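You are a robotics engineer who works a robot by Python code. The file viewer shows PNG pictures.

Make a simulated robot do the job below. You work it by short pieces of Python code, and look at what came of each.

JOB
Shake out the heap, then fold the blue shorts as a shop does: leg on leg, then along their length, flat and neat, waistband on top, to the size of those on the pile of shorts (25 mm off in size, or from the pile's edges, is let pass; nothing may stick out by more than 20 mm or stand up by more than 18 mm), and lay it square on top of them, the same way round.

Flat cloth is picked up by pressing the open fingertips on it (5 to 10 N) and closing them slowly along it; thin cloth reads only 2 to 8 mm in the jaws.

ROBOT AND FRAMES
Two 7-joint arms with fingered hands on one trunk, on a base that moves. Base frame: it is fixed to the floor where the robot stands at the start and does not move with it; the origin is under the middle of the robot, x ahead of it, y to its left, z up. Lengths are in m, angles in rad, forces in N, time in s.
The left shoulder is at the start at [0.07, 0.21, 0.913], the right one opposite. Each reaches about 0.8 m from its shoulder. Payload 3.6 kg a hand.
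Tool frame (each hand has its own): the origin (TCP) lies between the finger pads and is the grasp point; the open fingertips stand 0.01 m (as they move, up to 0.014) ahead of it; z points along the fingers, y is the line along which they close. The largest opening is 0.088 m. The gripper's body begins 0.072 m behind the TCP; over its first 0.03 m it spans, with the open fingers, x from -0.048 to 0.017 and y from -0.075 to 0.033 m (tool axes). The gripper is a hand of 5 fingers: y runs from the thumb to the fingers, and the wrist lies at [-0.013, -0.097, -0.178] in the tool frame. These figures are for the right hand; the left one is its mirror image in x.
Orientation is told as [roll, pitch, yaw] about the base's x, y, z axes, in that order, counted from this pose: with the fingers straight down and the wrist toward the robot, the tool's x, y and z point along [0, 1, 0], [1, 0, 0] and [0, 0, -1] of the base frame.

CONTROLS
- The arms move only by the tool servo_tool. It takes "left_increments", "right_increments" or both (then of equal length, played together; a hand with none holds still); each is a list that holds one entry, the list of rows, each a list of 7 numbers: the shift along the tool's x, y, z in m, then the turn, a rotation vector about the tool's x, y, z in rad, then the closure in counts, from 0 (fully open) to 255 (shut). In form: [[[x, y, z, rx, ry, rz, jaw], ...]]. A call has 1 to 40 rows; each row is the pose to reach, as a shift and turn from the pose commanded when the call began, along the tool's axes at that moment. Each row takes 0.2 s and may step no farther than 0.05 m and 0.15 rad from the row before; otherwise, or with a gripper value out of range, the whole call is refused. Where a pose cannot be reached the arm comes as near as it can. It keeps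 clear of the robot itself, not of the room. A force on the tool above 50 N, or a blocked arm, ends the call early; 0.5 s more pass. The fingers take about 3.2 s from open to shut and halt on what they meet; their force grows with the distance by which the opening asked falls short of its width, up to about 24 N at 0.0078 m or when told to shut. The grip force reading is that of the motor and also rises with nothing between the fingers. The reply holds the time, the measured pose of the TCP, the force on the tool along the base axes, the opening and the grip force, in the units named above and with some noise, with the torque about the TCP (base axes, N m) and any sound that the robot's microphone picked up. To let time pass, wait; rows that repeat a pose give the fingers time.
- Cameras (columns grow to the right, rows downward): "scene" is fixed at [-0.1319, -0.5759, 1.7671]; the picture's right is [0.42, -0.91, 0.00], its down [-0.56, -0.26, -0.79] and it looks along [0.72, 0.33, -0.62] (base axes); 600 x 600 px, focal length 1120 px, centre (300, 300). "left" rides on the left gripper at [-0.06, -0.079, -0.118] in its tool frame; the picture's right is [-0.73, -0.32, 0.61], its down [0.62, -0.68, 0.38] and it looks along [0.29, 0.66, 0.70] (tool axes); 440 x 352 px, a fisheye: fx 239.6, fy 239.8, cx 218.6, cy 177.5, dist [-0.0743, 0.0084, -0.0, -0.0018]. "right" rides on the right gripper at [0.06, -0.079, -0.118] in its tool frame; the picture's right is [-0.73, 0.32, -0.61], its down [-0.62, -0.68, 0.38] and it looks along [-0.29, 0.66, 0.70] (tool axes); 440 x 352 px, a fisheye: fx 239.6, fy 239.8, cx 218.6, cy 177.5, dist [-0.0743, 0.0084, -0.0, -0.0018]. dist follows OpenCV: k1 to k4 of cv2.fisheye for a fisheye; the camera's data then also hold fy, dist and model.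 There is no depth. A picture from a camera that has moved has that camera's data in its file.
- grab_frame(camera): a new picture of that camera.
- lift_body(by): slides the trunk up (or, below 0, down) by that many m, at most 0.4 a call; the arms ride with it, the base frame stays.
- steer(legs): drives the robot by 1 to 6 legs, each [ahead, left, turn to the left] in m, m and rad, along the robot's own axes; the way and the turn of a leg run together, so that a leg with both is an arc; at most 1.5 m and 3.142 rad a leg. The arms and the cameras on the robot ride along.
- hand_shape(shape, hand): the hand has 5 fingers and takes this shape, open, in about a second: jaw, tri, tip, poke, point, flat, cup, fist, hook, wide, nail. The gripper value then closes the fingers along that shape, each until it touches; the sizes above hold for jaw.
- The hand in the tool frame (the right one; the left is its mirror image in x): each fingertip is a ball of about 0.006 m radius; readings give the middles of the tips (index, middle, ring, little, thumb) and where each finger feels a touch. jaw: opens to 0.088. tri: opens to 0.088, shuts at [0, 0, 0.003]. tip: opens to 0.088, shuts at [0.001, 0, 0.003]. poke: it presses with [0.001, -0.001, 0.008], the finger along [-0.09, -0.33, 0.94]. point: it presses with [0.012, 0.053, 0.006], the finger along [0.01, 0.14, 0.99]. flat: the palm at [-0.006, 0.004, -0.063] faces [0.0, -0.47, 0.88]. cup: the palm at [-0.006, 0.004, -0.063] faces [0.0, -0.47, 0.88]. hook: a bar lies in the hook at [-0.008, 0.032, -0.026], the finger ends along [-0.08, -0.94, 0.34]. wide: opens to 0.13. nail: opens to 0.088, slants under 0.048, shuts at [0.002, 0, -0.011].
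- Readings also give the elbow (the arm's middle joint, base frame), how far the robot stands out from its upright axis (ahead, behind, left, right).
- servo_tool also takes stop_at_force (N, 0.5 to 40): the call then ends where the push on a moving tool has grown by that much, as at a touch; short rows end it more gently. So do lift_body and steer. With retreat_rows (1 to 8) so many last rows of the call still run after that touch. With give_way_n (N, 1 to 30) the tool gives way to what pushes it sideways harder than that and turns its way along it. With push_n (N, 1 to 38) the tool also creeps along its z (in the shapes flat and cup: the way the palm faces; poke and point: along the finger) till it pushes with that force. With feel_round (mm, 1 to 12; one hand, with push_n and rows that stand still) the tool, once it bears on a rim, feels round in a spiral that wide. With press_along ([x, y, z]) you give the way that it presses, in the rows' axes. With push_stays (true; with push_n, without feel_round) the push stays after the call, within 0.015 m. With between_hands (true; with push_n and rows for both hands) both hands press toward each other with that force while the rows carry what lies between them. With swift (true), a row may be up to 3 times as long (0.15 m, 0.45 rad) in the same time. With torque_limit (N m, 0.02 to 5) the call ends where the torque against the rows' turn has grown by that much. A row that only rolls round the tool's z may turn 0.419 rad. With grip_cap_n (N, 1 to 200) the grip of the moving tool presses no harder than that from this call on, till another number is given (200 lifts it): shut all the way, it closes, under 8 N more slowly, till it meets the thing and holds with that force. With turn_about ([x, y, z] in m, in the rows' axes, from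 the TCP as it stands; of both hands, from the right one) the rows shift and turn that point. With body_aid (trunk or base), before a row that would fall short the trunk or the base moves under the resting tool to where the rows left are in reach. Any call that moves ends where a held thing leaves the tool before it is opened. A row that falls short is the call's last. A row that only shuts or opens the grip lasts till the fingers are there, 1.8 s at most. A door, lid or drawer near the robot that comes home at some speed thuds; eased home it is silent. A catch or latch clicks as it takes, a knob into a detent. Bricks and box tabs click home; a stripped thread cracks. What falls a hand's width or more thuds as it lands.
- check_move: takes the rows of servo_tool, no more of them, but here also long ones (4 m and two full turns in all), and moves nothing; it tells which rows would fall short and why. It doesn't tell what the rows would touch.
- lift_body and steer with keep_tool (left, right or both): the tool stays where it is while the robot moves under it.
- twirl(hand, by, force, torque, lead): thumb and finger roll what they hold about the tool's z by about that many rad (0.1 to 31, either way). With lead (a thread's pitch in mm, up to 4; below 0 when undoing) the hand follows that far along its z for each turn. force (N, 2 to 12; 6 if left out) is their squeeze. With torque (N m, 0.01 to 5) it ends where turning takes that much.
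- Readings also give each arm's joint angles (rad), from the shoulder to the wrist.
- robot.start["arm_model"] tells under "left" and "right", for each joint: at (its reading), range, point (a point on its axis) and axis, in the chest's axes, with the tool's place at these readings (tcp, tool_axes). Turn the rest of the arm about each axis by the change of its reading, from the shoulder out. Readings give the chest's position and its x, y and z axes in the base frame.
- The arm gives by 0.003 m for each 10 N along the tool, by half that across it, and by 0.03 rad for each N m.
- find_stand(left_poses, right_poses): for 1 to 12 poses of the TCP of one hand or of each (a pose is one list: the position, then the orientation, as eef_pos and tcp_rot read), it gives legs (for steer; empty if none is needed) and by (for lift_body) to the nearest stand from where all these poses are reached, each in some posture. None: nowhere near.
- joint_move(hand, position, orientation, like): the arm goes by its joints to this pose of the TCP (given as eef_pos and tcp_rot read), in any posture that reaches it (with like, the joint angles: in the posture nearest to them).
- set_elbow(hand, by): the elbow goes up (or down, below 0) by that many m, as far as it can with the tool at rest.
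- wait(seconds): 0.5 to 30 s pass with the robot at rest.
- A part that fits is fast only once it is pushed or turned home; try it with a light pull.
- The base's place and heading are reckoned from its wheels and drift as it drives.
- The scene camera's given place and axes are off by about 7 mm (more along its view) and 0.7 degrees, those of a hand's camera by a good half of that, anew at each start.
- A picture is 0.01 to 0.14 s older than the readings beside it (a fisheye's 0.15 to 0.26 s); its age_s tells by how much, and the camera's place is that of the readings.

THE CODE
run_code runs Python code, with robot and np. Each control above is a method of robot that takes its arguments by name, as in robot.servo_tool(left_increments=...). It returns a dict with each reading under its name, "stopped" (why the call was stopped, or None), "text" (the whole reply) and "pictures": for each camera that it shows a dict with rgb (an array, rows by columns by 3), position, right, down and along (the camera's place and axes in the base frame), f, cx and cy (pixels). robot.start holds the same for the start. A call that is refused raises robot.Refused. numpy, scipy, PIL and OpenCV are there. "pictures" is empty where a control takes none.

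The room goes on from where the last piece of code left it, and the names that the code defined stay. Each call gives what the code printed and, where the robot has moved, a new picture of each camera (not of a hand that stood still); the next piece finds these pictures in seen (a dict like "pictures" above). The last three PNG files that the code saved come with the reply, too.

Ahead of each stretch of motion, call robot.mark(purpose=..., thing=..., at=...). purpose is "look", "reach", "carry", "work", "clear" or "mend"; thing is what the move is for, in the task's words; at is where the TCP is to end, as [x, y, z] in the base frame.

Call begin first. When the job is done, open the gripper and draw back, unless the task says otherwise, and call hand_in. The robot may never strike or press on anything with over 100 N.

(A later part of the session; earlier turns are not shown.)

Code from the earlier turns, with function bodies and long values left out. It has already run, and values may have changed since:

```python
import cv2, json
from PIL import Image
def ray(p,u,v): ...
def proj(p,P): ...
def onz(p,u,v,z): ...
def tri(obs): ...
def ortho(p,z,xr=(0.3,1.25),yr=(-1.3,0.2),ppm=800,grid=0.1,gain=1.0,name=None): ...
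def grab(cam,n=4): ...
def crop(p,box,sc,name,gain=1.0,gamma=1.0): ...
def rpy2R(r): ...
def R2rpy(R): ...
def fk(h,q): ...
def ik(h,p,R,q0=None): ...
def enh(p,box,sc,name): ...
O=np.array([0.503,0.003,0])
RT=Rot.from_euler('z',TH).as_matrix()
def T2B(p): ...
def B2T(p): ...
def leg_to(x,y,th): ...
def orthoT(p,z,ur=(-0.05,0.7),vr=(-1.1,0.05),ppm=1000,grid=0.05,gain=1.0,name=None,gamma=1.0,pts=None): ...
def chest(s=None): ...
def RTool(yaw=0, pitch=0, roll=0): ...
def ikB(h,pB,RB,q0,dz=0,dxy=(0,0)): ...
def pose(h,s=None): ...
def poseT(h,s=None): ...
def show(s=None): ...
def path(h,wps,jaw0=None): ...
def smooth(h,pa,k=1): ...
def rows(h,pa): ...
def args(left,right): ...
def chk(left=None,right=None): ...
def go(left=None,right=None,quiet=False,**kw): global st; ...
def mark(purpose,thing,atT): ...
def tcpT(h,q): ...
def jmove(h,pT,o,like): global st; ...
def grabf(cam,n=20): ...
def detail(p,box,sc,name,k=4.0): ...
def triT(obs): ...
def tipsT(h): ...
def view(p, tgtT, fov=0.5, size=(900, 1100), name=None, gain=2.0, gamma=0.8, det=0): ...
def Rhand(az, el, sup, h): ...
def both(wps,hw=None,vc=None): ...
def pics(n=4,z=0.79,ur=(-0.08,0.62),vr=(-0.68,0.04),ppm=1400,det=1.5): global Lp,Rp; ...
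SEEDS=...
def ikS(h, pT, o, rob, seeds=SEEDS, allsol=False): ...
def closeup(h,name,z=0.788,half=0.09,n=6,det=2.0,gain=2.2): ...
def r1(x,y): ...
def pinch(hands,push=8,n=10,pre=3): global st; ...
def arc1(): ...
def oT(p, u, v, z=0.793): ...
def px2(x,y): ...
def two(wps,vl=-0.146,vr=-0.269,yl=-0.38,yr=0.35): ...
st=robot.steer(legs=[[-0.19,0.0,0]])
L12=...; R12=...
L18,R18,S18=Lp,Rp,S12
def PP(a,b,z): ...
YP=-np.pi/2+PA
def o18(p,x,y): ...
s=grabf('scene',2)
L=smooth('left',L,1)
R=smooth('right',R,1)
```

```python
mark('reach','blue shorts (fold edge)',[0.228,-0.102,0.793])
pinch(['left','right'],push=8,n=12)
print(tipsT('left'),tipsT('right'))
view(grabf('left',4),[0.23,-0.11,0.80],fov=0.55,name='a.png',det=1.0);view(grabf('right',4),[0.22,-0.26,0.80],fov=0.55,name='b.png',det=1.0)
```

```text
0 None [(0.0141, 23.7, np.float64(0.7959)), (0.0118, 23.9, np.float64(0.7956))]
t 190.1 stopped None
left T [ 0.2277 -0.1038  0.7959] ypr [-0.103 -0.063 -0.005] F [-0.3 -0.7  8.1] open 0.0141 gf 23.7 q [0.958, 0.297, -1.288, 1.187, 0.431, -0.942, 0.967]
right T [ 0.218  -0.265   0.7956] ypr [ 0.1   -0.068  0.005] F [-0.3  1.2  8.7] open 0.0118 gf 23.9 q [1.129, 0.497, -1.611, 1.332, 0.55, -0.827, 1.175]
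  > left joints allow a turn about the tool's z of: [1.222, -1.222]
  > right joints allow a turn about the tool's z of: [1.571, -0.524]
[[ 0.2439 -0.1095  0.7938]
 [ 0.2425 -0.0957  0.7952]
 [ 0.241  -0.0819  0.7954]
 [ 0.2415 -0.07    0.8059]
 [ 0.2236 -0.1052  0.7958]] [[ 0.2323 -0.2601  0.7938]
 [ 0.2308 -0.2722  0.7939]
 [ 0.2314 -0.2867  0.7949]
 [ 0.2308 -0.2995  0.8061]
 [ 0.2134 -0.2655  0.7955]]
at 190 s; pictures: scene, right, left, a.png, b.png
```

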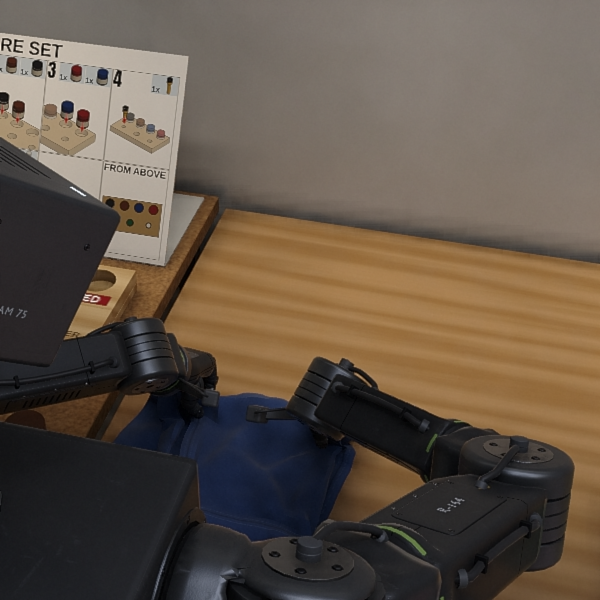

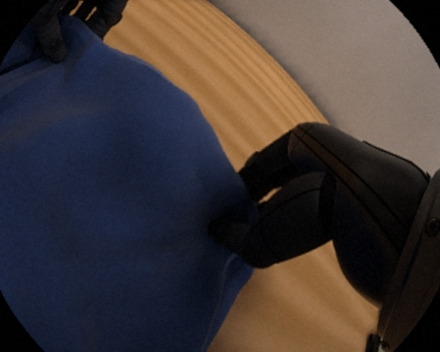

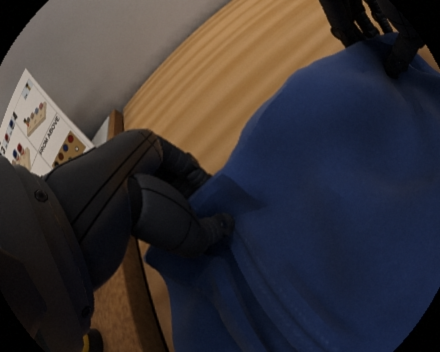

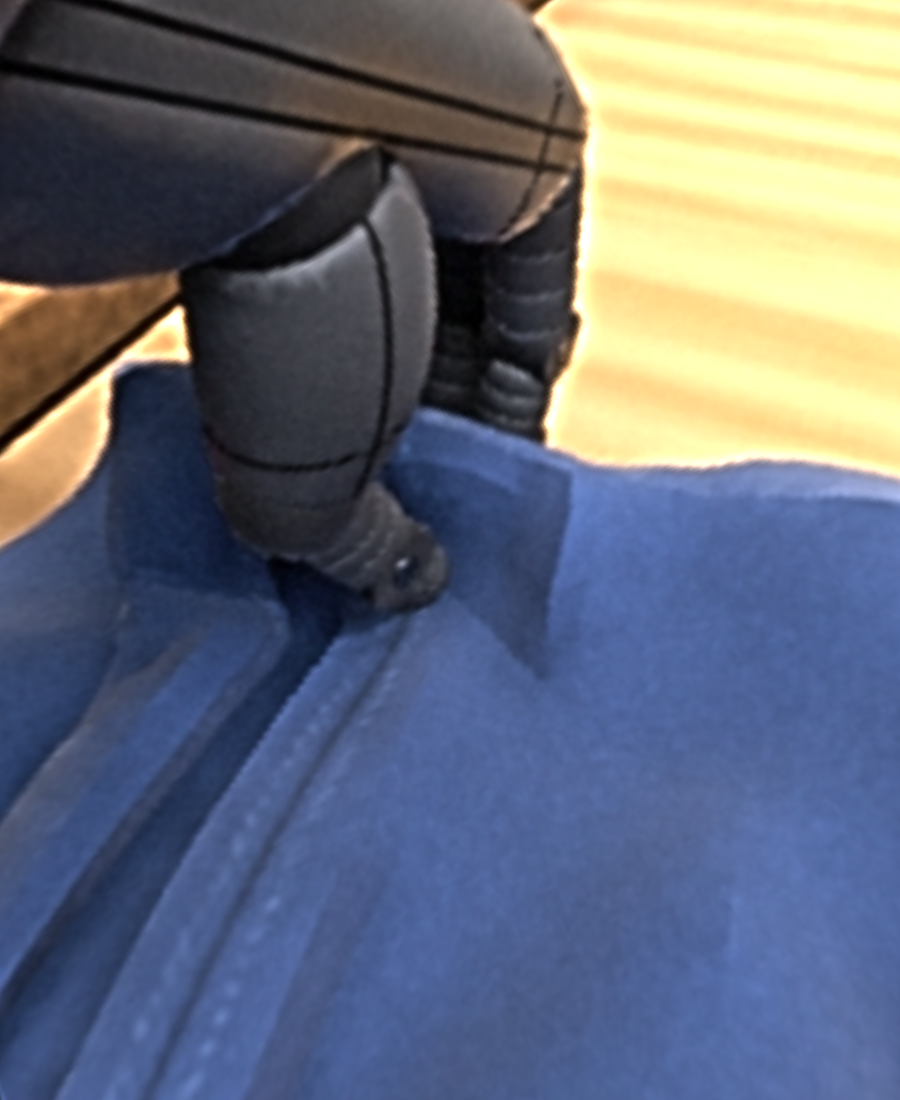

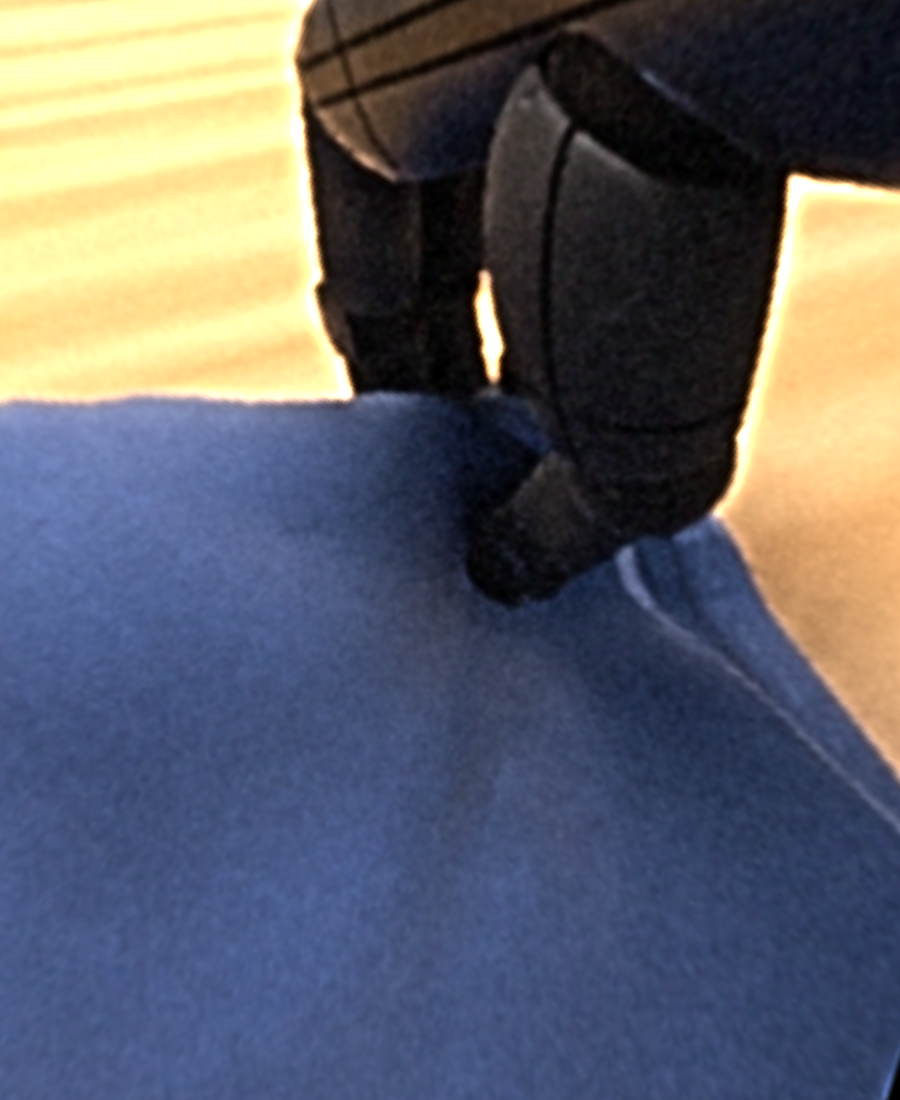

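```python
mark('carry','blue shorts',[0.10,-0.104,1.07])
L=path('left',[([0.222,-0.104,0.83],(-0.1,-0.1,0),None,3),([0.19,-0.103,0.92],(-0.1,-0.2,0),None,5)])
R=path('right',[([0.215,-0.265,0.83],(0.1,-0.1,0),None,3),([0.187,-0.266,0.92],(0.1,-0.2,0),None,5)])
L=smooth('left',L,1);R=smooth('right',R,1)
r=chk(L,R)
go(L,R)
view(grabf('left',4),[0.15,-0.17,0.85],fov=0.8,name='a.png',det=1.0);view(grabf('right',4),[0.15,-0.19,0.85],fov=0.8,name='b.png',det=1.0)
```

```text
every row is in reach
left fingertips at the last pose, as now bent (base frame): [[0.726, -0.064, 0.916], [0.722, -0.05, 0.916], [0.718, -0.038, 0.917], [0.715, -0.026, 0.928], [0.706, -0.064, 0.915]]
right fingertips at the last pose, as now bent (base frame): [[0.752, -0.216, 0.916], [0.752, -0.228, 0.915], [0.755, -0.242, 0.917], [0.756, -0.254, 0.928], [0.734, -0.224, 0.915]]
t 192.3 stopped None
left T [ 0.1912 -0.1028  0.9154] ypr [-0.101 -0.201  0.005] F [ 0.6 -0.4 -0.8] open 0.0104 gf 24.3 q [1.018, 0.48, -1.234, 1.714, 0.356, -1.253, 1.091]
right T [ 0.1889 -0.2667  0.9155] ypr [ 0.101 -0.194 -0.007] F [-0.1  1.4 -1. ] open 0.0078 gf 24.1 q [1.26, 0.689, -1.548, 1.792, 0.492, -1.094, 1.271]
  > left joints allow a turn about the tool's z of: [2.094, -1.745]
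  > right joints allow a turn about the tool's z of: [1.92, -0.698]
at 193 s; pictures: scene, right, left, a.png, b.png
```

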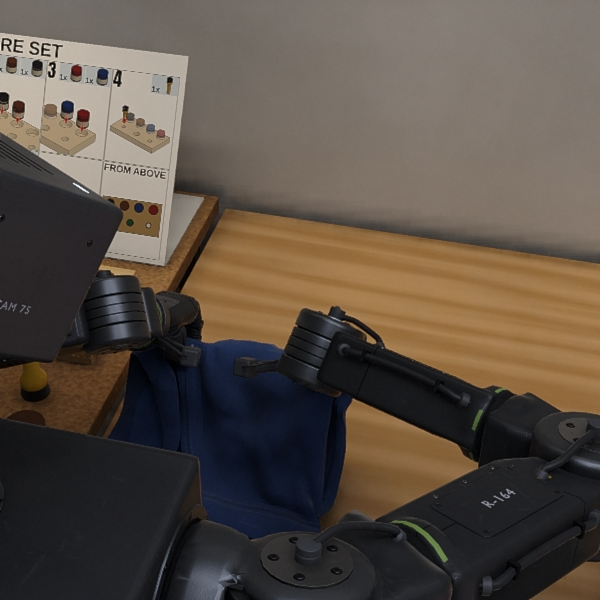

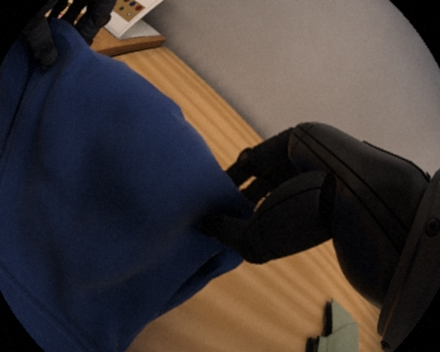

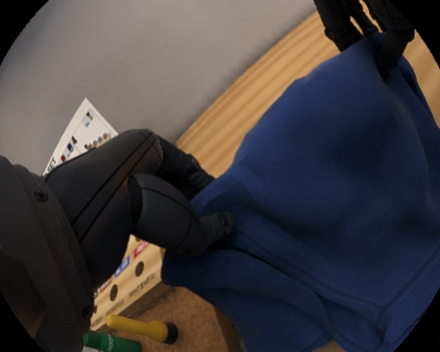

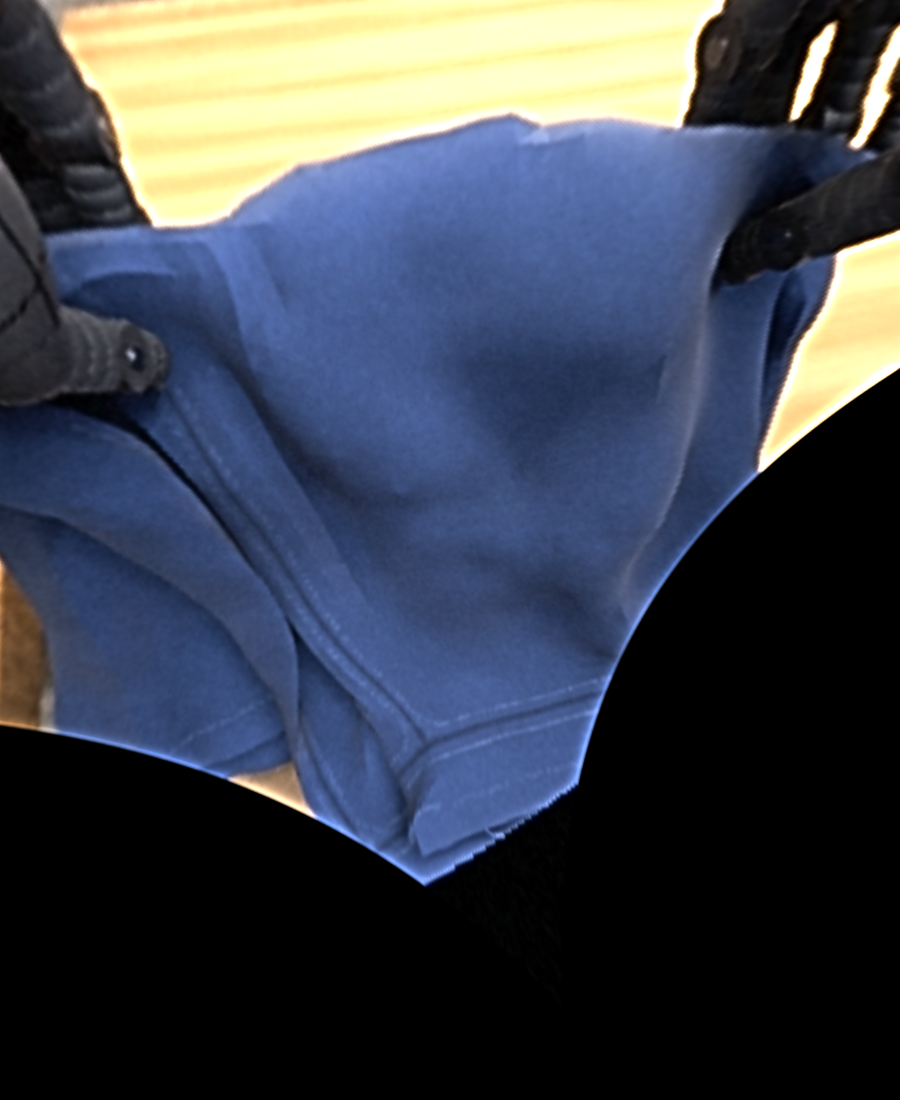

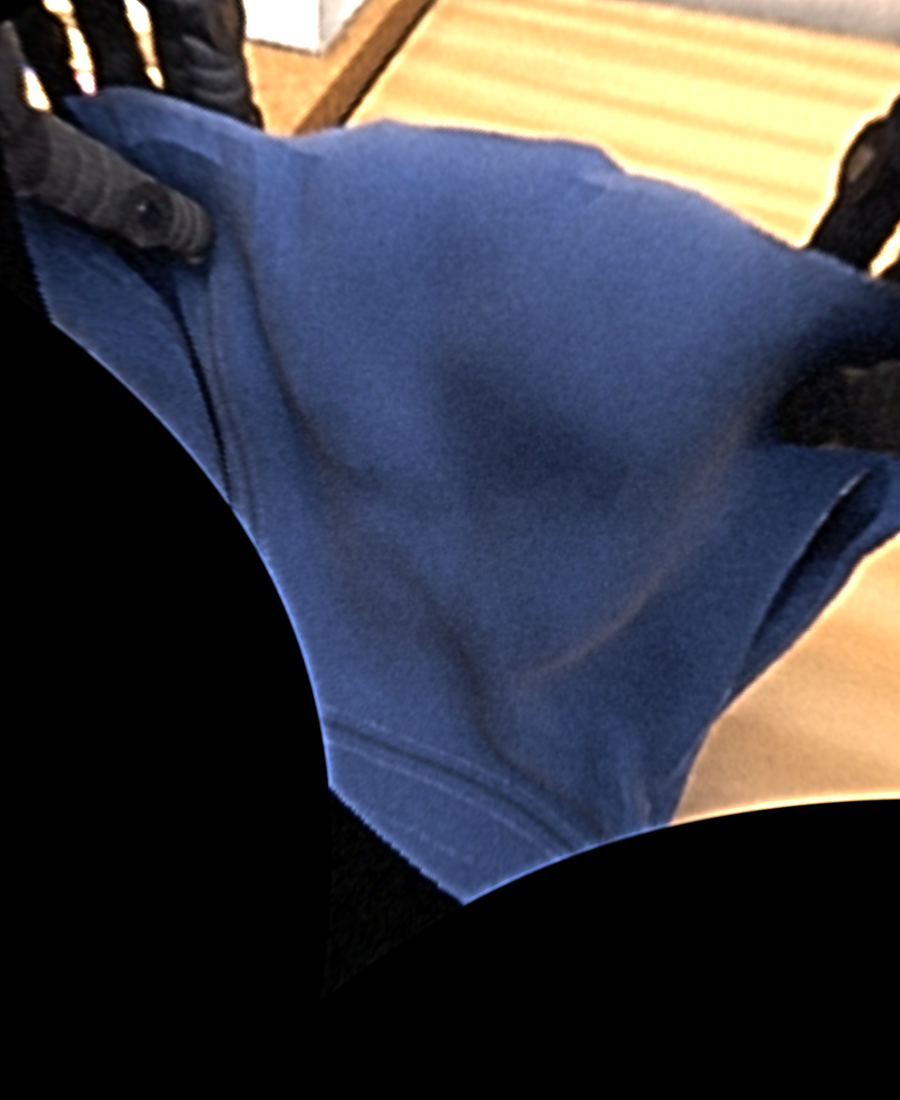

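```python
mark('carry','blue shorts',[0.11,-0.104,1.09])
L=path('left',[([0.15,-0.103,1.0],(-0.1,-0.35,0),None,5),([0.11,-0.104,1.09],(-0.1,-0.47,0),None,7)])
R=path('right',[([0.148,-0.270,1.0],(0.15,-0.35,0),None,5),([0.108,-0.273,1.09],(0.2,-0.47,0),None,7)])
L=smooth('left',L,1);R=smooth('right',R,1)
r=chk(L,R)
if 'every row' in r['text']:
    go(L,R)
    view(grabf('left',4),[0.11,-0.17,0.98],fov=0.8,name='a.png',det=1.0);view(grabf('right',4),[0.11,-0.19,0.98],fov=0.8,name='b.png',det=1.0)
```

```text
every row is in reach
left fingertips at the last pose, as now bent (base frame): [[0.646, -0.081, 1.093], [0.641, -0.068, 1.093], [0.637, -0.053, 1.093], [0.631, -0.042, 1.103], [0.627, -0.08, 1.088]]
right fingertips at the last pose, as now bent (base frame): [[0.67, -0.231, 1.093], [0.673, -0.249, 1.092], [0.673, -0.264, 1.094], [0.675, -0.278, 1.102], [0.654, -0.242, 1.087]]
t 196.5 stopped None
left T [ 0.1094 -0.1041  1.0902] ypr [-0.101 -0.463 -0.002] F [ 0.8 -1.3 -2. ] open 0.0092 gf 23.5 q [1.838, 0.634, -1.787, 2.257, 0.574, -1.412, 1.695]
right T [ 0.1074 -0.2733  1.0901] ypr [ 0.199 -0.471  0.005] F [-0.5  2.  -2.1] open 0.0074 gf 23.6 q [1.471, 0.953, -1.407, 2.353, 0.525, -1.283, 1.312]
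  > left joints allow a turn about the tool's z of: [1.047, -1.745]
  > right joints allow a turn about the tool's z of: [0.175, -4.014]
at 197 s; pictures: scene, right, left, a.png, b.png
```

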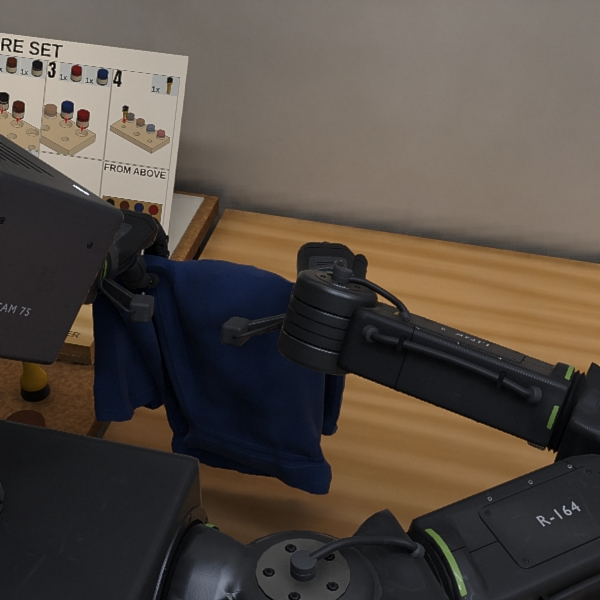

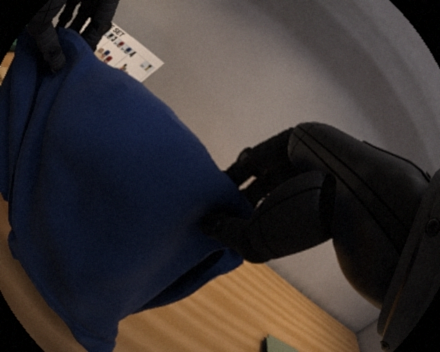

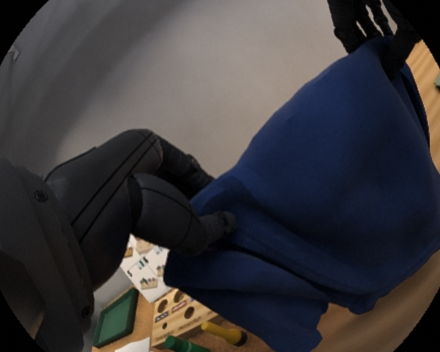

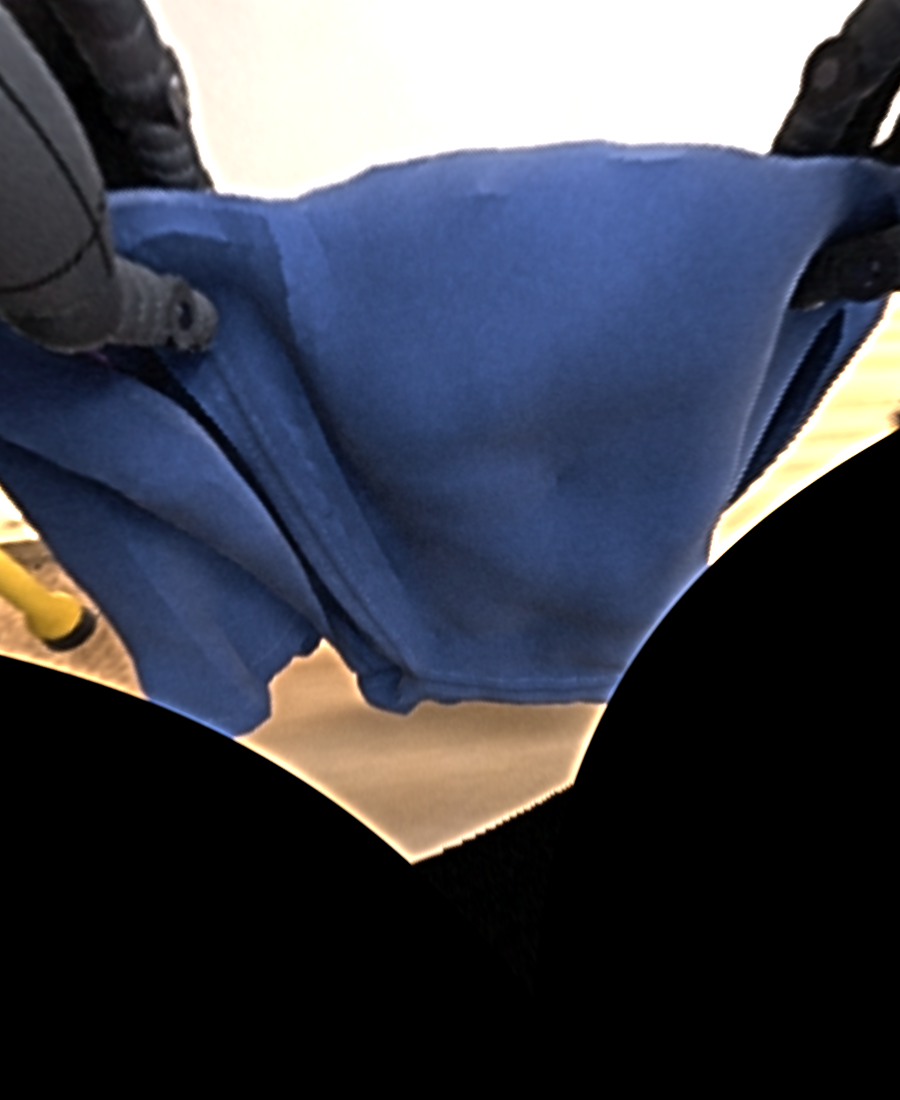

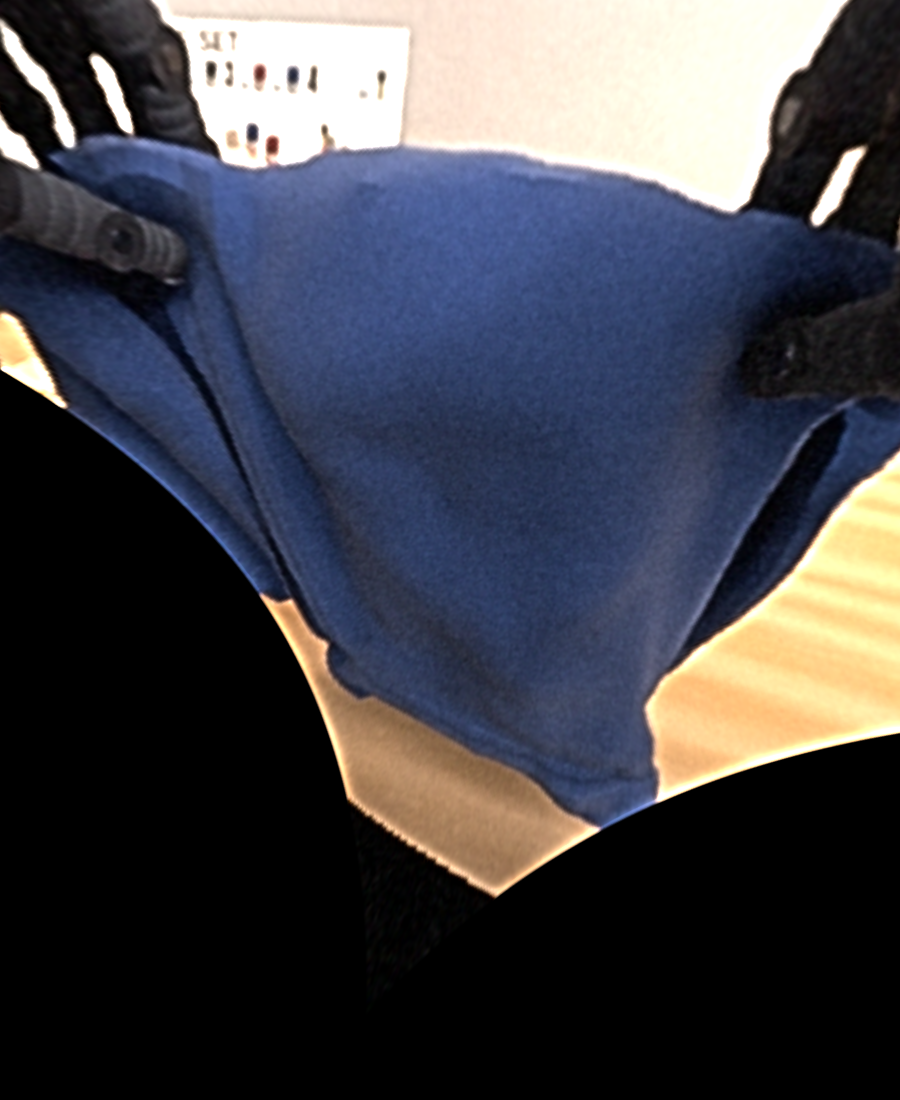

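```python
def orthoV(p,P0,ex,ey,xr,yr,ppm=2500,grid=0.05,name=None,gain=2.2,det=1.5):
    # plane through P0 (T frame), ex to the picture's right, ey up
    xs=xr[0]+np.arange(int((xr[1]-xr[0])*ppm))/ppm; ys=yr[1]-np.arange(int((yr[1]-yr[0])*ppm))/ppm
    X,Y=np.meshgrid(xs,ys); P=(np.array(P0)+X[...,None]*np.array(ex)+Y[...,None]*np.array(ey))@RT.T+O
    uv=proj(p,P).astype(np.float32)
    a=p.get('f32',p['rgb'].astype(np.float32)); g=np.log(a.mean(2)+3); dd=g-cv2.GaussianBlur(g,(0,0),4)
    a=np.clip(a*np.exp(np.clip(det*dd,-0.35,0.35))[...,None]*gain,0,255).astype(np.uint8)
    im=cv2.remap(a,uv[...,0],uv[...,1],cv2.INTER_CUBIC); ov=im.copy()
    for x in np.arange(np.ceil(xr[0]/grid)*grid,xr[1],grid):
        c=int(round((x-xr[0])*ppm)); cv2.line(ov,(c,0),(c,im.shape[0]),(255,255,255),1)
    for y in np.arange(np.ceil(yr[0]/grid)*grid,yr[1],grid):
        r=int(round((yr[1]-y)*ppm)); cv2.line(ov,(0,r),(im.shape[1],r),(255,255,255),1)
    im=cv2.addWeighted(im,0.8,ov,0.2,0)
    for x in np.arange(np.ceil(xr[0]/grid)*grid,xr[1],grid):
        c=int(round((x-xr[0])*ppm)); cv2.putText(im,f'{x:.2f}',(c-20,12),0,0.42,(255,255,0),1)
    for y in np.arange(np.ceil(yr[0]/grid)*grid,yr[1],grid):
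        r=int(round((yr[1]-y)*ppm)); cv2.putText(im,f'{y:.2f}',(2,r+4),0,0.42,(255,255,0),1)
    if name: Image.fromarray(im).save(name)
    return im
S=grabf('scene',6)
orthoV(S,[0.105,0,0],[0,-1,0],[0,0,1],(-0.05,0.38),(0.78,1.18),name='a.png',gain=2.8)
Lp=grabf('left',6);Rp=grabf('right',6)
orthoV(Lp,[0.105,0,0],[0,-1,0],[0,0,1],(-0.05,0.38),(0.78,1.18),name='b.png')
orthoV(Rp,[0.105,0,0],[0,-1,0],[0,0,1],(-0.05,0.38),(0.78,1.18),name='c.png',gain=3)
print(B2T(S['position']),B2T(Lp['position']),B2T(Rp['position']))
```

```text
[-0.7328049  -0.44857574  1.7671    ] [-0.02039729 -0.15106635  1.1609    ] [-0.02548965 -0.23949597  1.1602    ]
at 197 s; pictures: a.png, b.png, c.png
```

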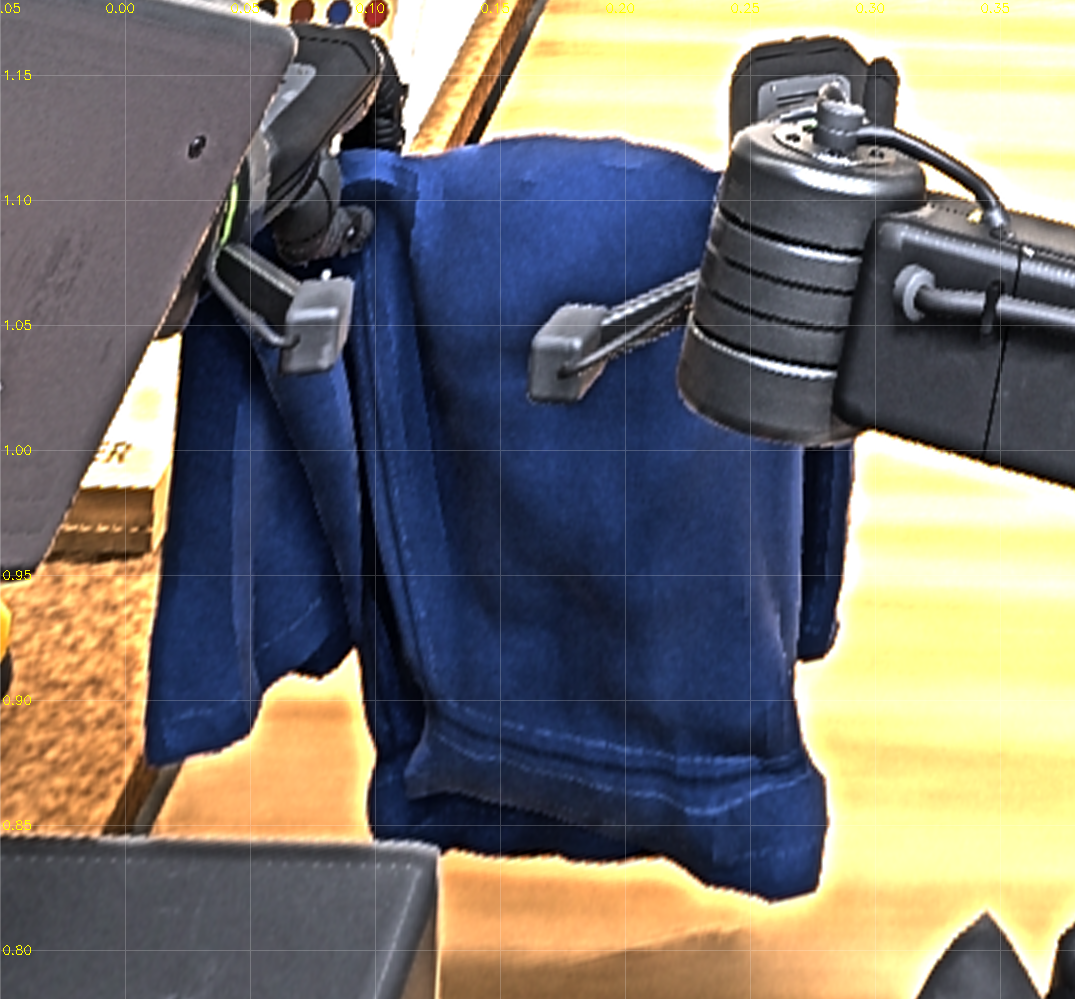

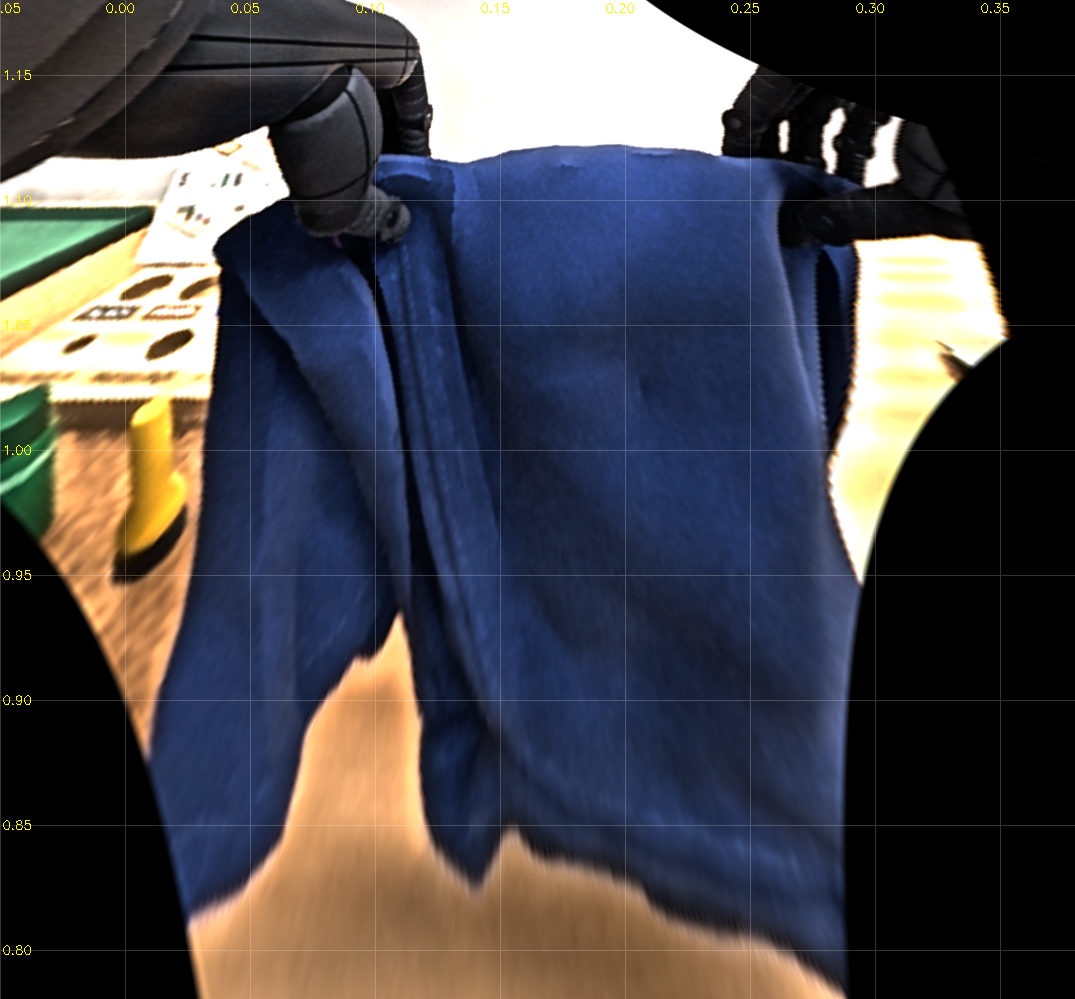

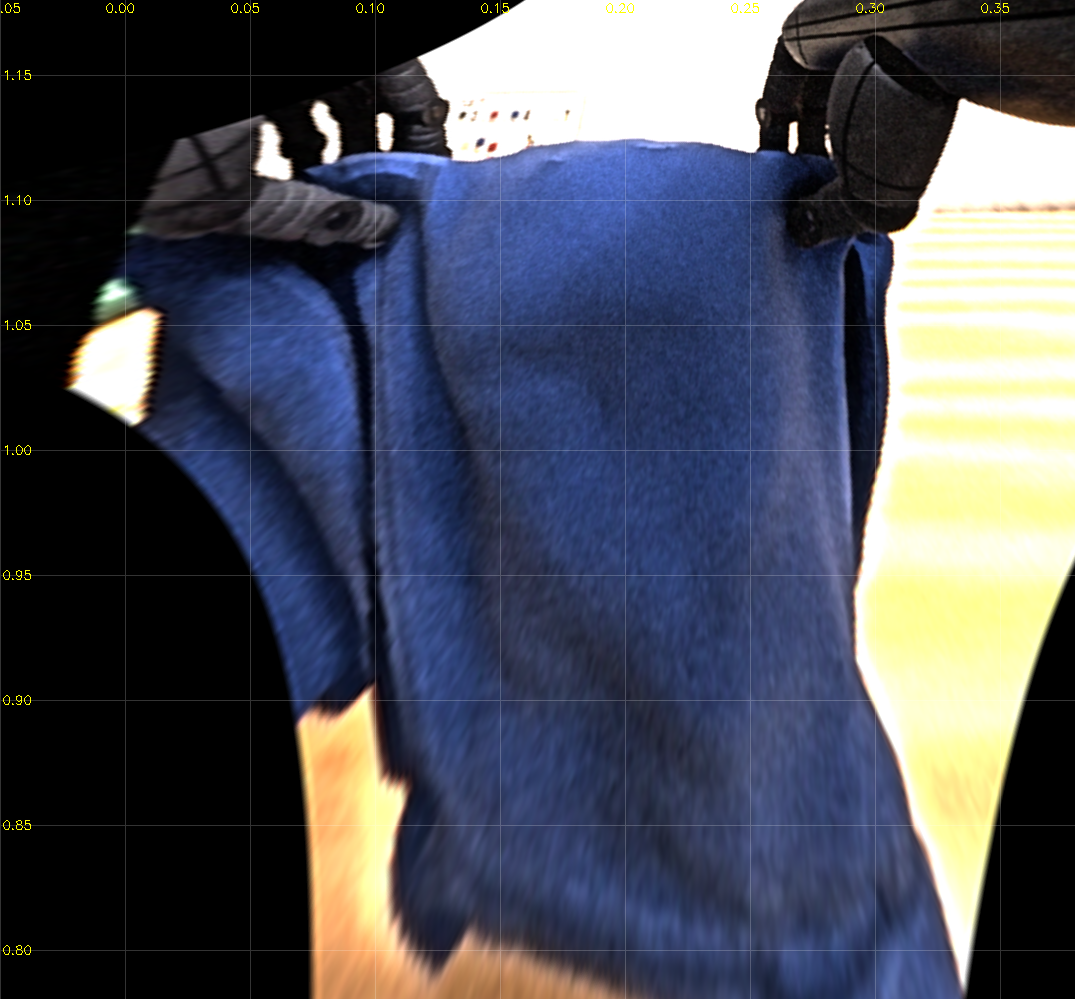

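```python
am=robot.start['arm_model']
print([j['range'] for j in am['left']['joints']] if 'joints' in am['left'] else am['left'].keys())
wp=[(0.30,1.07,-0.45),(0.2,0.97,-0.3),(0.10,0.88,-0.1),(0.035,0.83,0.1),(-0.03,0.82,0.0)]
for stand in [(-0.18,-0.28,-1.1),(-0.19,-0.25,-1.05),(-0.18,-0.22,-1.1),(-0.17,-0.25,-1.2),(-0.19,-0.32,-1.0)]:
    print(stand)
    for h,a,dy in (('left',0.2,-0.1),('right',0.032,0.15)):
        q=st[h+'_joint angles']
        for b,z,p in wp:
            q,e,el,wr=ikS(h,PP(a,b,z),(YP+dy,p,0),(*stand,1.19),seeds=[q]+list(SEEDS))
            print('  ',h,b,np.round(q,2),round(e,4),'elbow',el.round(2))
```

```text
dict_keys(['at', 'range', 'point', 'axis', 'slides', 'tcp', 'tool_axes'])
(-0.18, -0.28, -1.1)
   left 0.3 [ 1.8   1.59 -1.81  2.37  1.07 -0.55  0.56] 0.0 elbow [ 0.32 -0.13  1.19]
   left 0.2 [ 1.56  1.15 -1.81  1.98  0.85 -0.51  0.76] 0.0 elbow [ 0.35 -0.26  1.18]
   left 0.1 [ 1.44  0.69 -1.82  1.37  1.25 -0.5   0.39] 0.0 elbow [ 0.31 -0.39  1.15]
   left 0.035 [ 1.27  0.18 -1.54  0.43  1.63 -0.77 -0.32] 0.0 elbow [ 0.2  -0.49  1.1 ]
   left -0.03 [ 1.16 -0.03 -0.37  0.19  0.66 -0.66 -0.57] 0.0355 elbow [ 0.15 -0.51  1.09]
   right 0.3 [ 2.54 -0.37 -2.03  2.03  1.45 -1.38  2.55] 0.0012 elbow [-0.14 -0.52  1.41]
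   right 0.2 [ 2.22 -0.31 -2.38  1.87  1.2  -1.15  2.52] 0.0 elbow [-0.12 -0.6   1.35]
   right 0.1 [ 1.89 -0.17 -2.54  1.47  1.17 -0.87  2.19] 0.0 elbow [-0.14 -0.66  1.26]
   right 0.035 [ 1.59 -0.08 -2.4   0.95  1.46 -0.78  1.53] 0.0 elbow [-0.16 -0.69  1.18]
   right -0.03 [ 1.39 -0.16 -2.36  0.48  1.51 -0.73  1.23] 0.0 elbow [-0.14 -0.66  1.12]
(-0.19, -0.25, -1.05)
   left 0.3 [ 1.87  1.39 -1.91  2.23  1.03 -0.5   0.63] 0.0 elbow [ 0.33 -0.13  1.2 ]
   left 0.2 [ 1.64  0.97 -1.91  1.81  0.94 -0.43  0.73] 0.0 elbow [ 0.33 -0.26  1.19]
   left 0.1 [ 1.39  0.51 -1.75  1.1   1.47 -0.52  0.12] 0.0 elbow [ 0.27 -0.38  1.14]
   left 0.035 [ 1.19 -0.06 -0.36  0.2   0.58 -0.8  -0.53] 0.0282 elbow [ 0.15 -0.47  1.1 ]
   left -0.03 [ 1.15 -0.09 -0.31  0.19  0.57 -0.58 -0.56] 0.0692 elbow [ 0.14 -0.47  1.09]
   right 0.3 [ 2.48 -0.3  -2.12  2.02  1.39 -1.38  2.52] 0.0 elbow [-0.14 -0.52  1.41]
   right 0.2 [ 2.17 -0.22 -2.42  1.83  1.15 -1.14  2.47] 0.0 elbow [-0.14 -0.59  1.34]
   right 0.1 [ 1.85 -0.09 -2.54  1.39  1.18 -0.85  2.1 ] 0.0 elbow [-0.15 -0.65  1.25]
   right 0.035 [ 1.53 -0.03 -2.34  0.8   1.5  -0.8   1.38] 0.0 elbow [-0.16 -0.66  1.16]
   right -0.03 [ 1.3  -0.18 -2.35  0.19  1.68 -0.7   0.99] 0.0084 elbow [-0.13 -0.62  1.09]
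(-0.18, -0.22, -1.1)
   left 0.3 [ 1.89  1.36 -1.92  2.22  0.94 -0.52  0.75] 0.0 elbow [ 0.34 -0.13  1.21]
   left 0.2 [ 1.66  0.94 -1.94  1.77  0.9  -0.44  0.81] 0.0 elbow [ 0.34 -0.26  1.2 ]
   left 0.1 [ 1.38  0.48 -1.72  1.01  1.48 -0.53  0.1 ] 0.0 elbow [ 0.27 -0.38  1.13]
   left 0.035 [ 1.19 -0.04 -0.41  0.19  0.61 -0.76 -0.49] 0.0379 elbow [ 0.15 -0.46  1.1 ]
   left -0.03 [ 1.16 -0.07 -0.34  0.19  0.58 -0.55 -0.51] 0.08 elbow [ 0.14 -0.46  1.09]
   right 0.3 [ 2.42 -0.24 -2.13  2.01  1.29 -1.38  2.47] 0.0 elbow [-0.15 -0.51  1.4 ]
   right 0.2 [ 2.12 -0.16 -2.4   1.77  1.08 -1.13  2.38] 0.0 elbow [-0.15 -0.58  1.33]
   right 0.1 [ 1.79 -0.07 -2.49  1.27  1.18 -0.83  1.96] 0.0 elbow [-0.16 -0.63  1.23]
   right 0.035 [ 1.38 -0.14 -2.19  0.42  1.54 -0.82  1.04] 0.0 elbow [-0.14 -0.61  1.12]
   right -0.03 [ 1.29 -0.16 -2.14  0.19  1.46 -0.64  0.96] 0.0287 elbow [-0.14 -0.59  1.09]
(-0.17, -0.25, -1.2)
   left 0.3 [ 1.78  1.65 -1.78  2.39  0.99 -0.59  0.65] 0.0 elbow [ 0.34 -0.13  1.18]
   left 0.2 [ 1.55  1.21 -1.81  1.99  0.8  -0.53  0.83] 0.0 elbow [ 0.36 -0.26  1.18]
   left 0.1 [ 1.44  0.76 -1.83  1.36  1.22 -0.5   0.45] 0.0 elbow [ 0.32 -0.39  1.15]
   left 0.035 [ 1.26  0.22 -1.5   0.37  1.64 -0.77 -0.34] 0.0 elbow [ 0.19 -0.5   1.1 ]
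   left -0.03 [ 1.16  0.05 -0.45  0.19  0.75 -0.64 -0.52] 0.0375 elbow [ 0.16 -0.51  1.09]
   right 0.3 [ 2.47 -0.35 -2.03  2.    1.33 -1.38  2.48] 0.0 elbow [-0.15 -0.51  1.4 ]
   right 0.2 [ 2.15 -0.29 -2.35  1.78  1.12 -1.13  2.4 ] 0.0 elbow [-0.15 -0.58  1.33]
   right 0.1 [ 1.8  -0.19 -2.47  1.3   1.18 -0.84  2.  ] 0.0 elbow [-0.16 -0.64  1.24]
   right 0.035 [ 1.42 -0.21 -2.24  0.55  1.51 -0.82  1.17] 0.0 elbow [-0.15 -0.63  1.13]
   right -0.03 [ 1.28 -0.29 -2.24  0.19  1.52 -0.66  0.98] 0.0232 elbow [-0.14 -0.6   1.09]
(-0.19, -0.32, -1.0)
   left 0.3 [ 1.81  1.57 -1.82  2.36  1.2  -0.51  0.41] 0.0 elbow [ 0.3  -0.12  1.19]
   left 0.2 [ 1.54  1.12 -1.8   2.    0.92 -0.48  0.66] 0.0 elbow [ 0.33 -0.25  1.18]
   left 0.1 [ 1.43  0.66 -1.82  1.41  1.26 -0.5   0.35] 0.0 elbow [ 0.3  -0.39  1.15]
   left 0.035 [ 1.28  0.21 -1.61  0.62  1.6  -0.75 -0.24] 0.0 elbow [ 0.21 -0.49  1.1 ]
   left -0.03 [ 1.15 -0.09 -0.33  0.19  0.63 -0.7  -0.63] 0.0272 elbow [ 0.15 -0.53  1.09]
   right 0.3 [ 2.6  -0.37 -2.    2.06  1.57 -1.38  2.59] 0.0099 elbow [-0.13 -0.55  1.42]
   right 0.2 [ 2.27 -0.34 -2.37  1.95  1.29 -1.19  2.63] 0.0 elbow [-0.1  -0.62  1.36]
   right 0.1 [ 1.93 -0.13 -2.54  1.63  1.14 -0.95  2.35] 0.0 elbow [-0.12 -0.7   1.28]
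   right 0.035 [ 1.7  -0.   -2.49  1.23  1.37 -0.78  1.83] 0.0 elbow [-0.15 -0.74  1.21]
   right -0.03 [ 1.6  -0.02 -2.52  0.97  1.35 -0.72  1.72] 0.0 elbow [-0.14 -0.74  1.18]
at 197 s; pictures: none, as the robot has not moved
```

```python
RG={h:np.array(am[h]['range']) for h in ('left','right')}
print(RG)
wp=[(0.28,1.055,-0.55),(0.19,0.96,-0.35),(0.10,0.88,-0.1),(0.035,0.83,0.05),(-0.02,0.82,-0.1)]
res=[]
for stand in [(-0.18,-0.30,-1.1),(-0.18,-0.33,-1.1),(-0.18,-0.36,-1.1),(-0.18,-0.33,-1.0),(-0.18,-0.33,-1.2),(-0.20,-0.36,-1.0)]:
  for cz in (1.19,1.15,1.11):
    out=[]
    for h,a,dy in (('left',0.2,-0.1),('right',0.032,0.15)):
        q=st[h+'_joint angles']; es=[];q4=[]
        for b,z,p in wp:
            q,e,el,wr=ikS(h,PP(a,b,z),(YP+dy,p,0),(*stand,cz),seeds=[q]); es.append(round(e,3)); q4.append(round(q[3],2))
        out.append((h,es,q4[0],q4[-2],q4[-1]))
    print(stand,cz,out)
```

```text
{'left': array([[-1.15192,  2.96706],
       [-0.40143,  2.56563],
       [-2.56563,  2.56563],
       [ 0.03491,  2.51327],
       [-2.86234,  2.86234],
       [-1.41372,  1.41372],
       [-3.00197,  3.00197]]), 'right': array([[-1.15192,  2.96706],
       [-0.40143,  2.56563],
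       [-2.56563,  2.56563],
       [ 0.03491,  2.51327],
       [-2.86234,  2.86234],
       [-1.41372,  1.41372],
       [-3.00197,  3.00197]])}
(-0.18, -0.3, -1.1) 1.19 [('left', [np.float64(0.0), np.float64(0.0), np.float64(0.0), np.float64(0.0), np.float64(0.005)], np.float64(2.38), np.float64(0.81), np.float64(0.19)), ('right', [np.float64(0.02), np.float64(0.0), np.float64(0.0), np.float64(0.0), np.float64(0.0)], np.float64(2.08), np.float64(1.1), np.float64(0.88))]
(-0.18, -0.3, -1.1) 1.15 [('left', [np.float64(0.0), np.float64(0.0), np.float64(0.0), np.float64(0.0), np.float64(0.0)], np.float64(2.39), np.float64(0.92), np.float64(0.47)), ('right', [np.float64(0.007), np.float64(0.0), np.float64(0.0), np.float64(0.0), np.float64(0.0)], np.float64(2.05), np.float64(1.18), np.float64(1.0))]
(-0.18, -0.3, -1.1) 1.11 [('left', [np.float64(0.0), np.float64(0.0), np.float64(0.0), np.float64(0.0), np.float64(0.0)], np.float64(2.37), np.float64(1.0), np.float64(0.65)), ('right', [np.float64(0.0), np.float64(0.0), np.float64(0.0), np.float64(0.0), np.float64(0.0)], np.float64(2.02), np.float64(1.24), np.float64(1.09))]
(-0.18, -0.33, -1.1) 1.19 [('left', [np.float64(0.0), np.float64(0.0), np.float64(0.0), np.float64(0.0), np.float64(0.0)], np.float64(2.44), np.float64(1.04), np.float64(0.7)), ('right', [np.float64(0.031), np.float64(0.0), np.float64(0.0), np.float64(0.0), np.float64(0.0)], np.float64(2.1), np.float64(1.22), np.float64(1.04))]
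(-0.18, -0.33, -1.1) 1.15 [('left', [np.float64(0.0), np.float64(0.0), np.float64(0.0), np.float64(0.0), np.float64(0.0)], np.float64(2.45), np.float64(1.13), np.float64(0.85)), ('right', [np.float64(0.017), np.float64(0.0), np.float64(0.0), np.float64(0.0), np.float64(0.0)], np.float64(2.07), np.float64(1.3), np.float64(1.14))]
(-0.18, -0.33, -1.1) 1.11 [('left', [np.float64(0.0), np.float64(0.0), np.float64(0.0), np.float64(0.0), np.float64(0.0)], np.float64(2.43), np.float64(1.2), np.float64(0.94)), ('right', [np.float64(0.003), np.float64(0.0), np.float64(0.0), np.float64(0.0), np.float64(0.0)], np.float64(2.02), np.float64(1.35), np.float64(1.22))]
(-0.18, -0.36, -1.1) 1.19 [('left', [np.float64(0.001), np.float64(0.0), np.float64(0.0), np.float64(0.0), np.float64(0.0)], np.float64(2.48), np.float64(1.23), np.float64(0.96)), ('right', [np.float64(0.041), np.float64(0.005), np.float64(0.0), np.float64(0.0), np.float64(0.0)], np.float64(2.12), np.float64(1.32), np.float64(1.17))]
(-0.18, -0.36, -1.1) 1.15 [('left', [np.float64(0.002), np.float64(0.0), np.float64(0.0), np.float64(0.0), np.float64(0.0)], np.float64(2.48), np.float64(1.31), np.float64(1.07)), ('right', [np.float64(0.026), np.float64(0.0), np.float64(0.0), np.float64(0.0), np.float64(0.0)], np.float64(2.09), np.float64(1.4), np.float64(1.26))]
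(-0.18, -0.36, -1.1) 1.11 [('left', [np.float64(0.0), np.float64(0.0), np.float64(0.0), np.float64(0.0), np.float64(0.0)], np.float64(2.48), np.float64(1.36), np.float64(1.15)), ('right', [np.float64(0.012), np.float64(0.0), np.float64(0.0), np.float64(0.0), np.float64(0.0)], np.float64(2.03), np.float64(1.45), np.float64(1.33))]
(-0.18, -0.33, -1.0) 1.19 [('left', [np.float64(0.0), np.float64(0.0), np.float64(0.0), np.float64(0.0), np.float64(0.001)], np.float64(2.38), np.float64(0.86), np.float64(0.2)), ('right', [np.float64(0.024), np.float64(0.0), np.float64(0.0), np.float64(0.0), np.float64(0.0)], np.float64(2.14), np.float64(1.35), np.float64(1.19))]
(-0.18, -0.33, -1.0) 1.15 [('left', [np.float64(0.0), np.float64(0.0), np.float64(0.0), np.float64(0.0), np.float64(0.0)], np.float64(2.39), np.float64(0.97), np.float64(0.58)), ('right', [np.float64(0.01), np.float64(0.0), np.float64(0.0), np.float64(0.0), np.float64(0.0)], np.float64(2.11), np.float64(1.42), np.float64(1.29))]
(-0.18, -0.33, -1.0) 1.11 [('left', [np.float64(0.0), np.float64(0.0), np.float64(0.0), np.float64(0.0), np.float64(0.0)], np.float64(2.38), np.float64(1.04), np.float64(0.72)), ('right', [np.float64(0.0), np.float64(0.0), np.float64(0.0), np.float64(0.0), np.float64(0.0)], np.float64(2.07), np.float64(1.48), np.float64(1.36))]
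(-0.18, -0.33, -1.2) 1.19 [('left', [np.float64(0.0), np.float64(0.0), np.float64(0.0), np.float64(0.0), np.float64(0.0)], np.float64(2.48), np.float64(1.19), np.float64(0.91)), ('right', [np.float64(0.038), np.float64(0.002), np.float64(0.0), np.float64(0.0), np.float64(0.0)], np.float64(2.07), np.float64(1.07), np.float64(0.86))]
(-0.18, -0.33, -1.2) 1.15 [('left', [np.float64(0.002), np.float64(0.0), np.float64(0.0), np.float64(0.0), np.float64(0.0)], np.float64(2.48), np.float64(1.27), np.float64(1.03)), ('right', [np.float64(0.024), np.float64(0.0), np.float64(0.0), np.float64(0.0), np.float64(0.0)], np.float64(2.04), np.float64(1.16), np.float64(0.98))]
(-0.18, -0.33, -1.2) 1.11 [('left', [np.float64(0.0), np.float64(0.0), np.float64(0.0), np.float64(0.0), np.float64(0.0)], np.float64(2.48), np.float64(1.33), np.float64(1.11)), ('right', [np.float64(0.01), np.float64(0.0), np.float64(0.0), np.float64(0.0), np.float64(0.0)], np.float64(1.99), np.float64(1.22), np.float64(1.07))]
(-0.2, -0.36, -1.0) 1.19 [('left', [np.float64(0.0), np.float64(0.0), np.float64(0.0), np.float64(0.0), np.float64(0.0)], np.float64(2.37), np.float64(1.01), np.float64(0.64)), ('right', [np.float64(0.039), np.float64(0.0), np.float64(0.0), np.float64(0.0), np.float64(0.0)], np.float64(2.09), np.float64(1.34), np.float64(1.2))]
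(-0.2, -0.36, -1.0) 1.15 [('left', [np.float64(0.0), np.float64(0.0), np.float64(0.0), np.float64(0.0), np.float64(0.0)], np.float64(2.38), np.float64(1.1), np.float64(0.8)), ('right', [np.float64(0.025), np.float64(0.0), np.float64(0.0), np.float64(0.0), np.float64(0.0)], np.float64(2.06), np.float64(1.42), np.float64(1.29))]
(-0.2, -0.36, -1.0) 1.11 [('left', [np.float64(0.0), np.float64(0.0), np.float64(0.0), np.float64(0.0), np.float64(0.0)], np.float64(2.37), np.float64(1.16), np.float64(0.9)), ('right', [np.float64(0.012), np.float64(0.0), np.float64(0.0), np.float64(0.0), np.float64(0.0)], np.float64(2.0), np.float64(1.48), np.float64(1.36))]
at 197 s; pictures: none, as the robot has not moved
```

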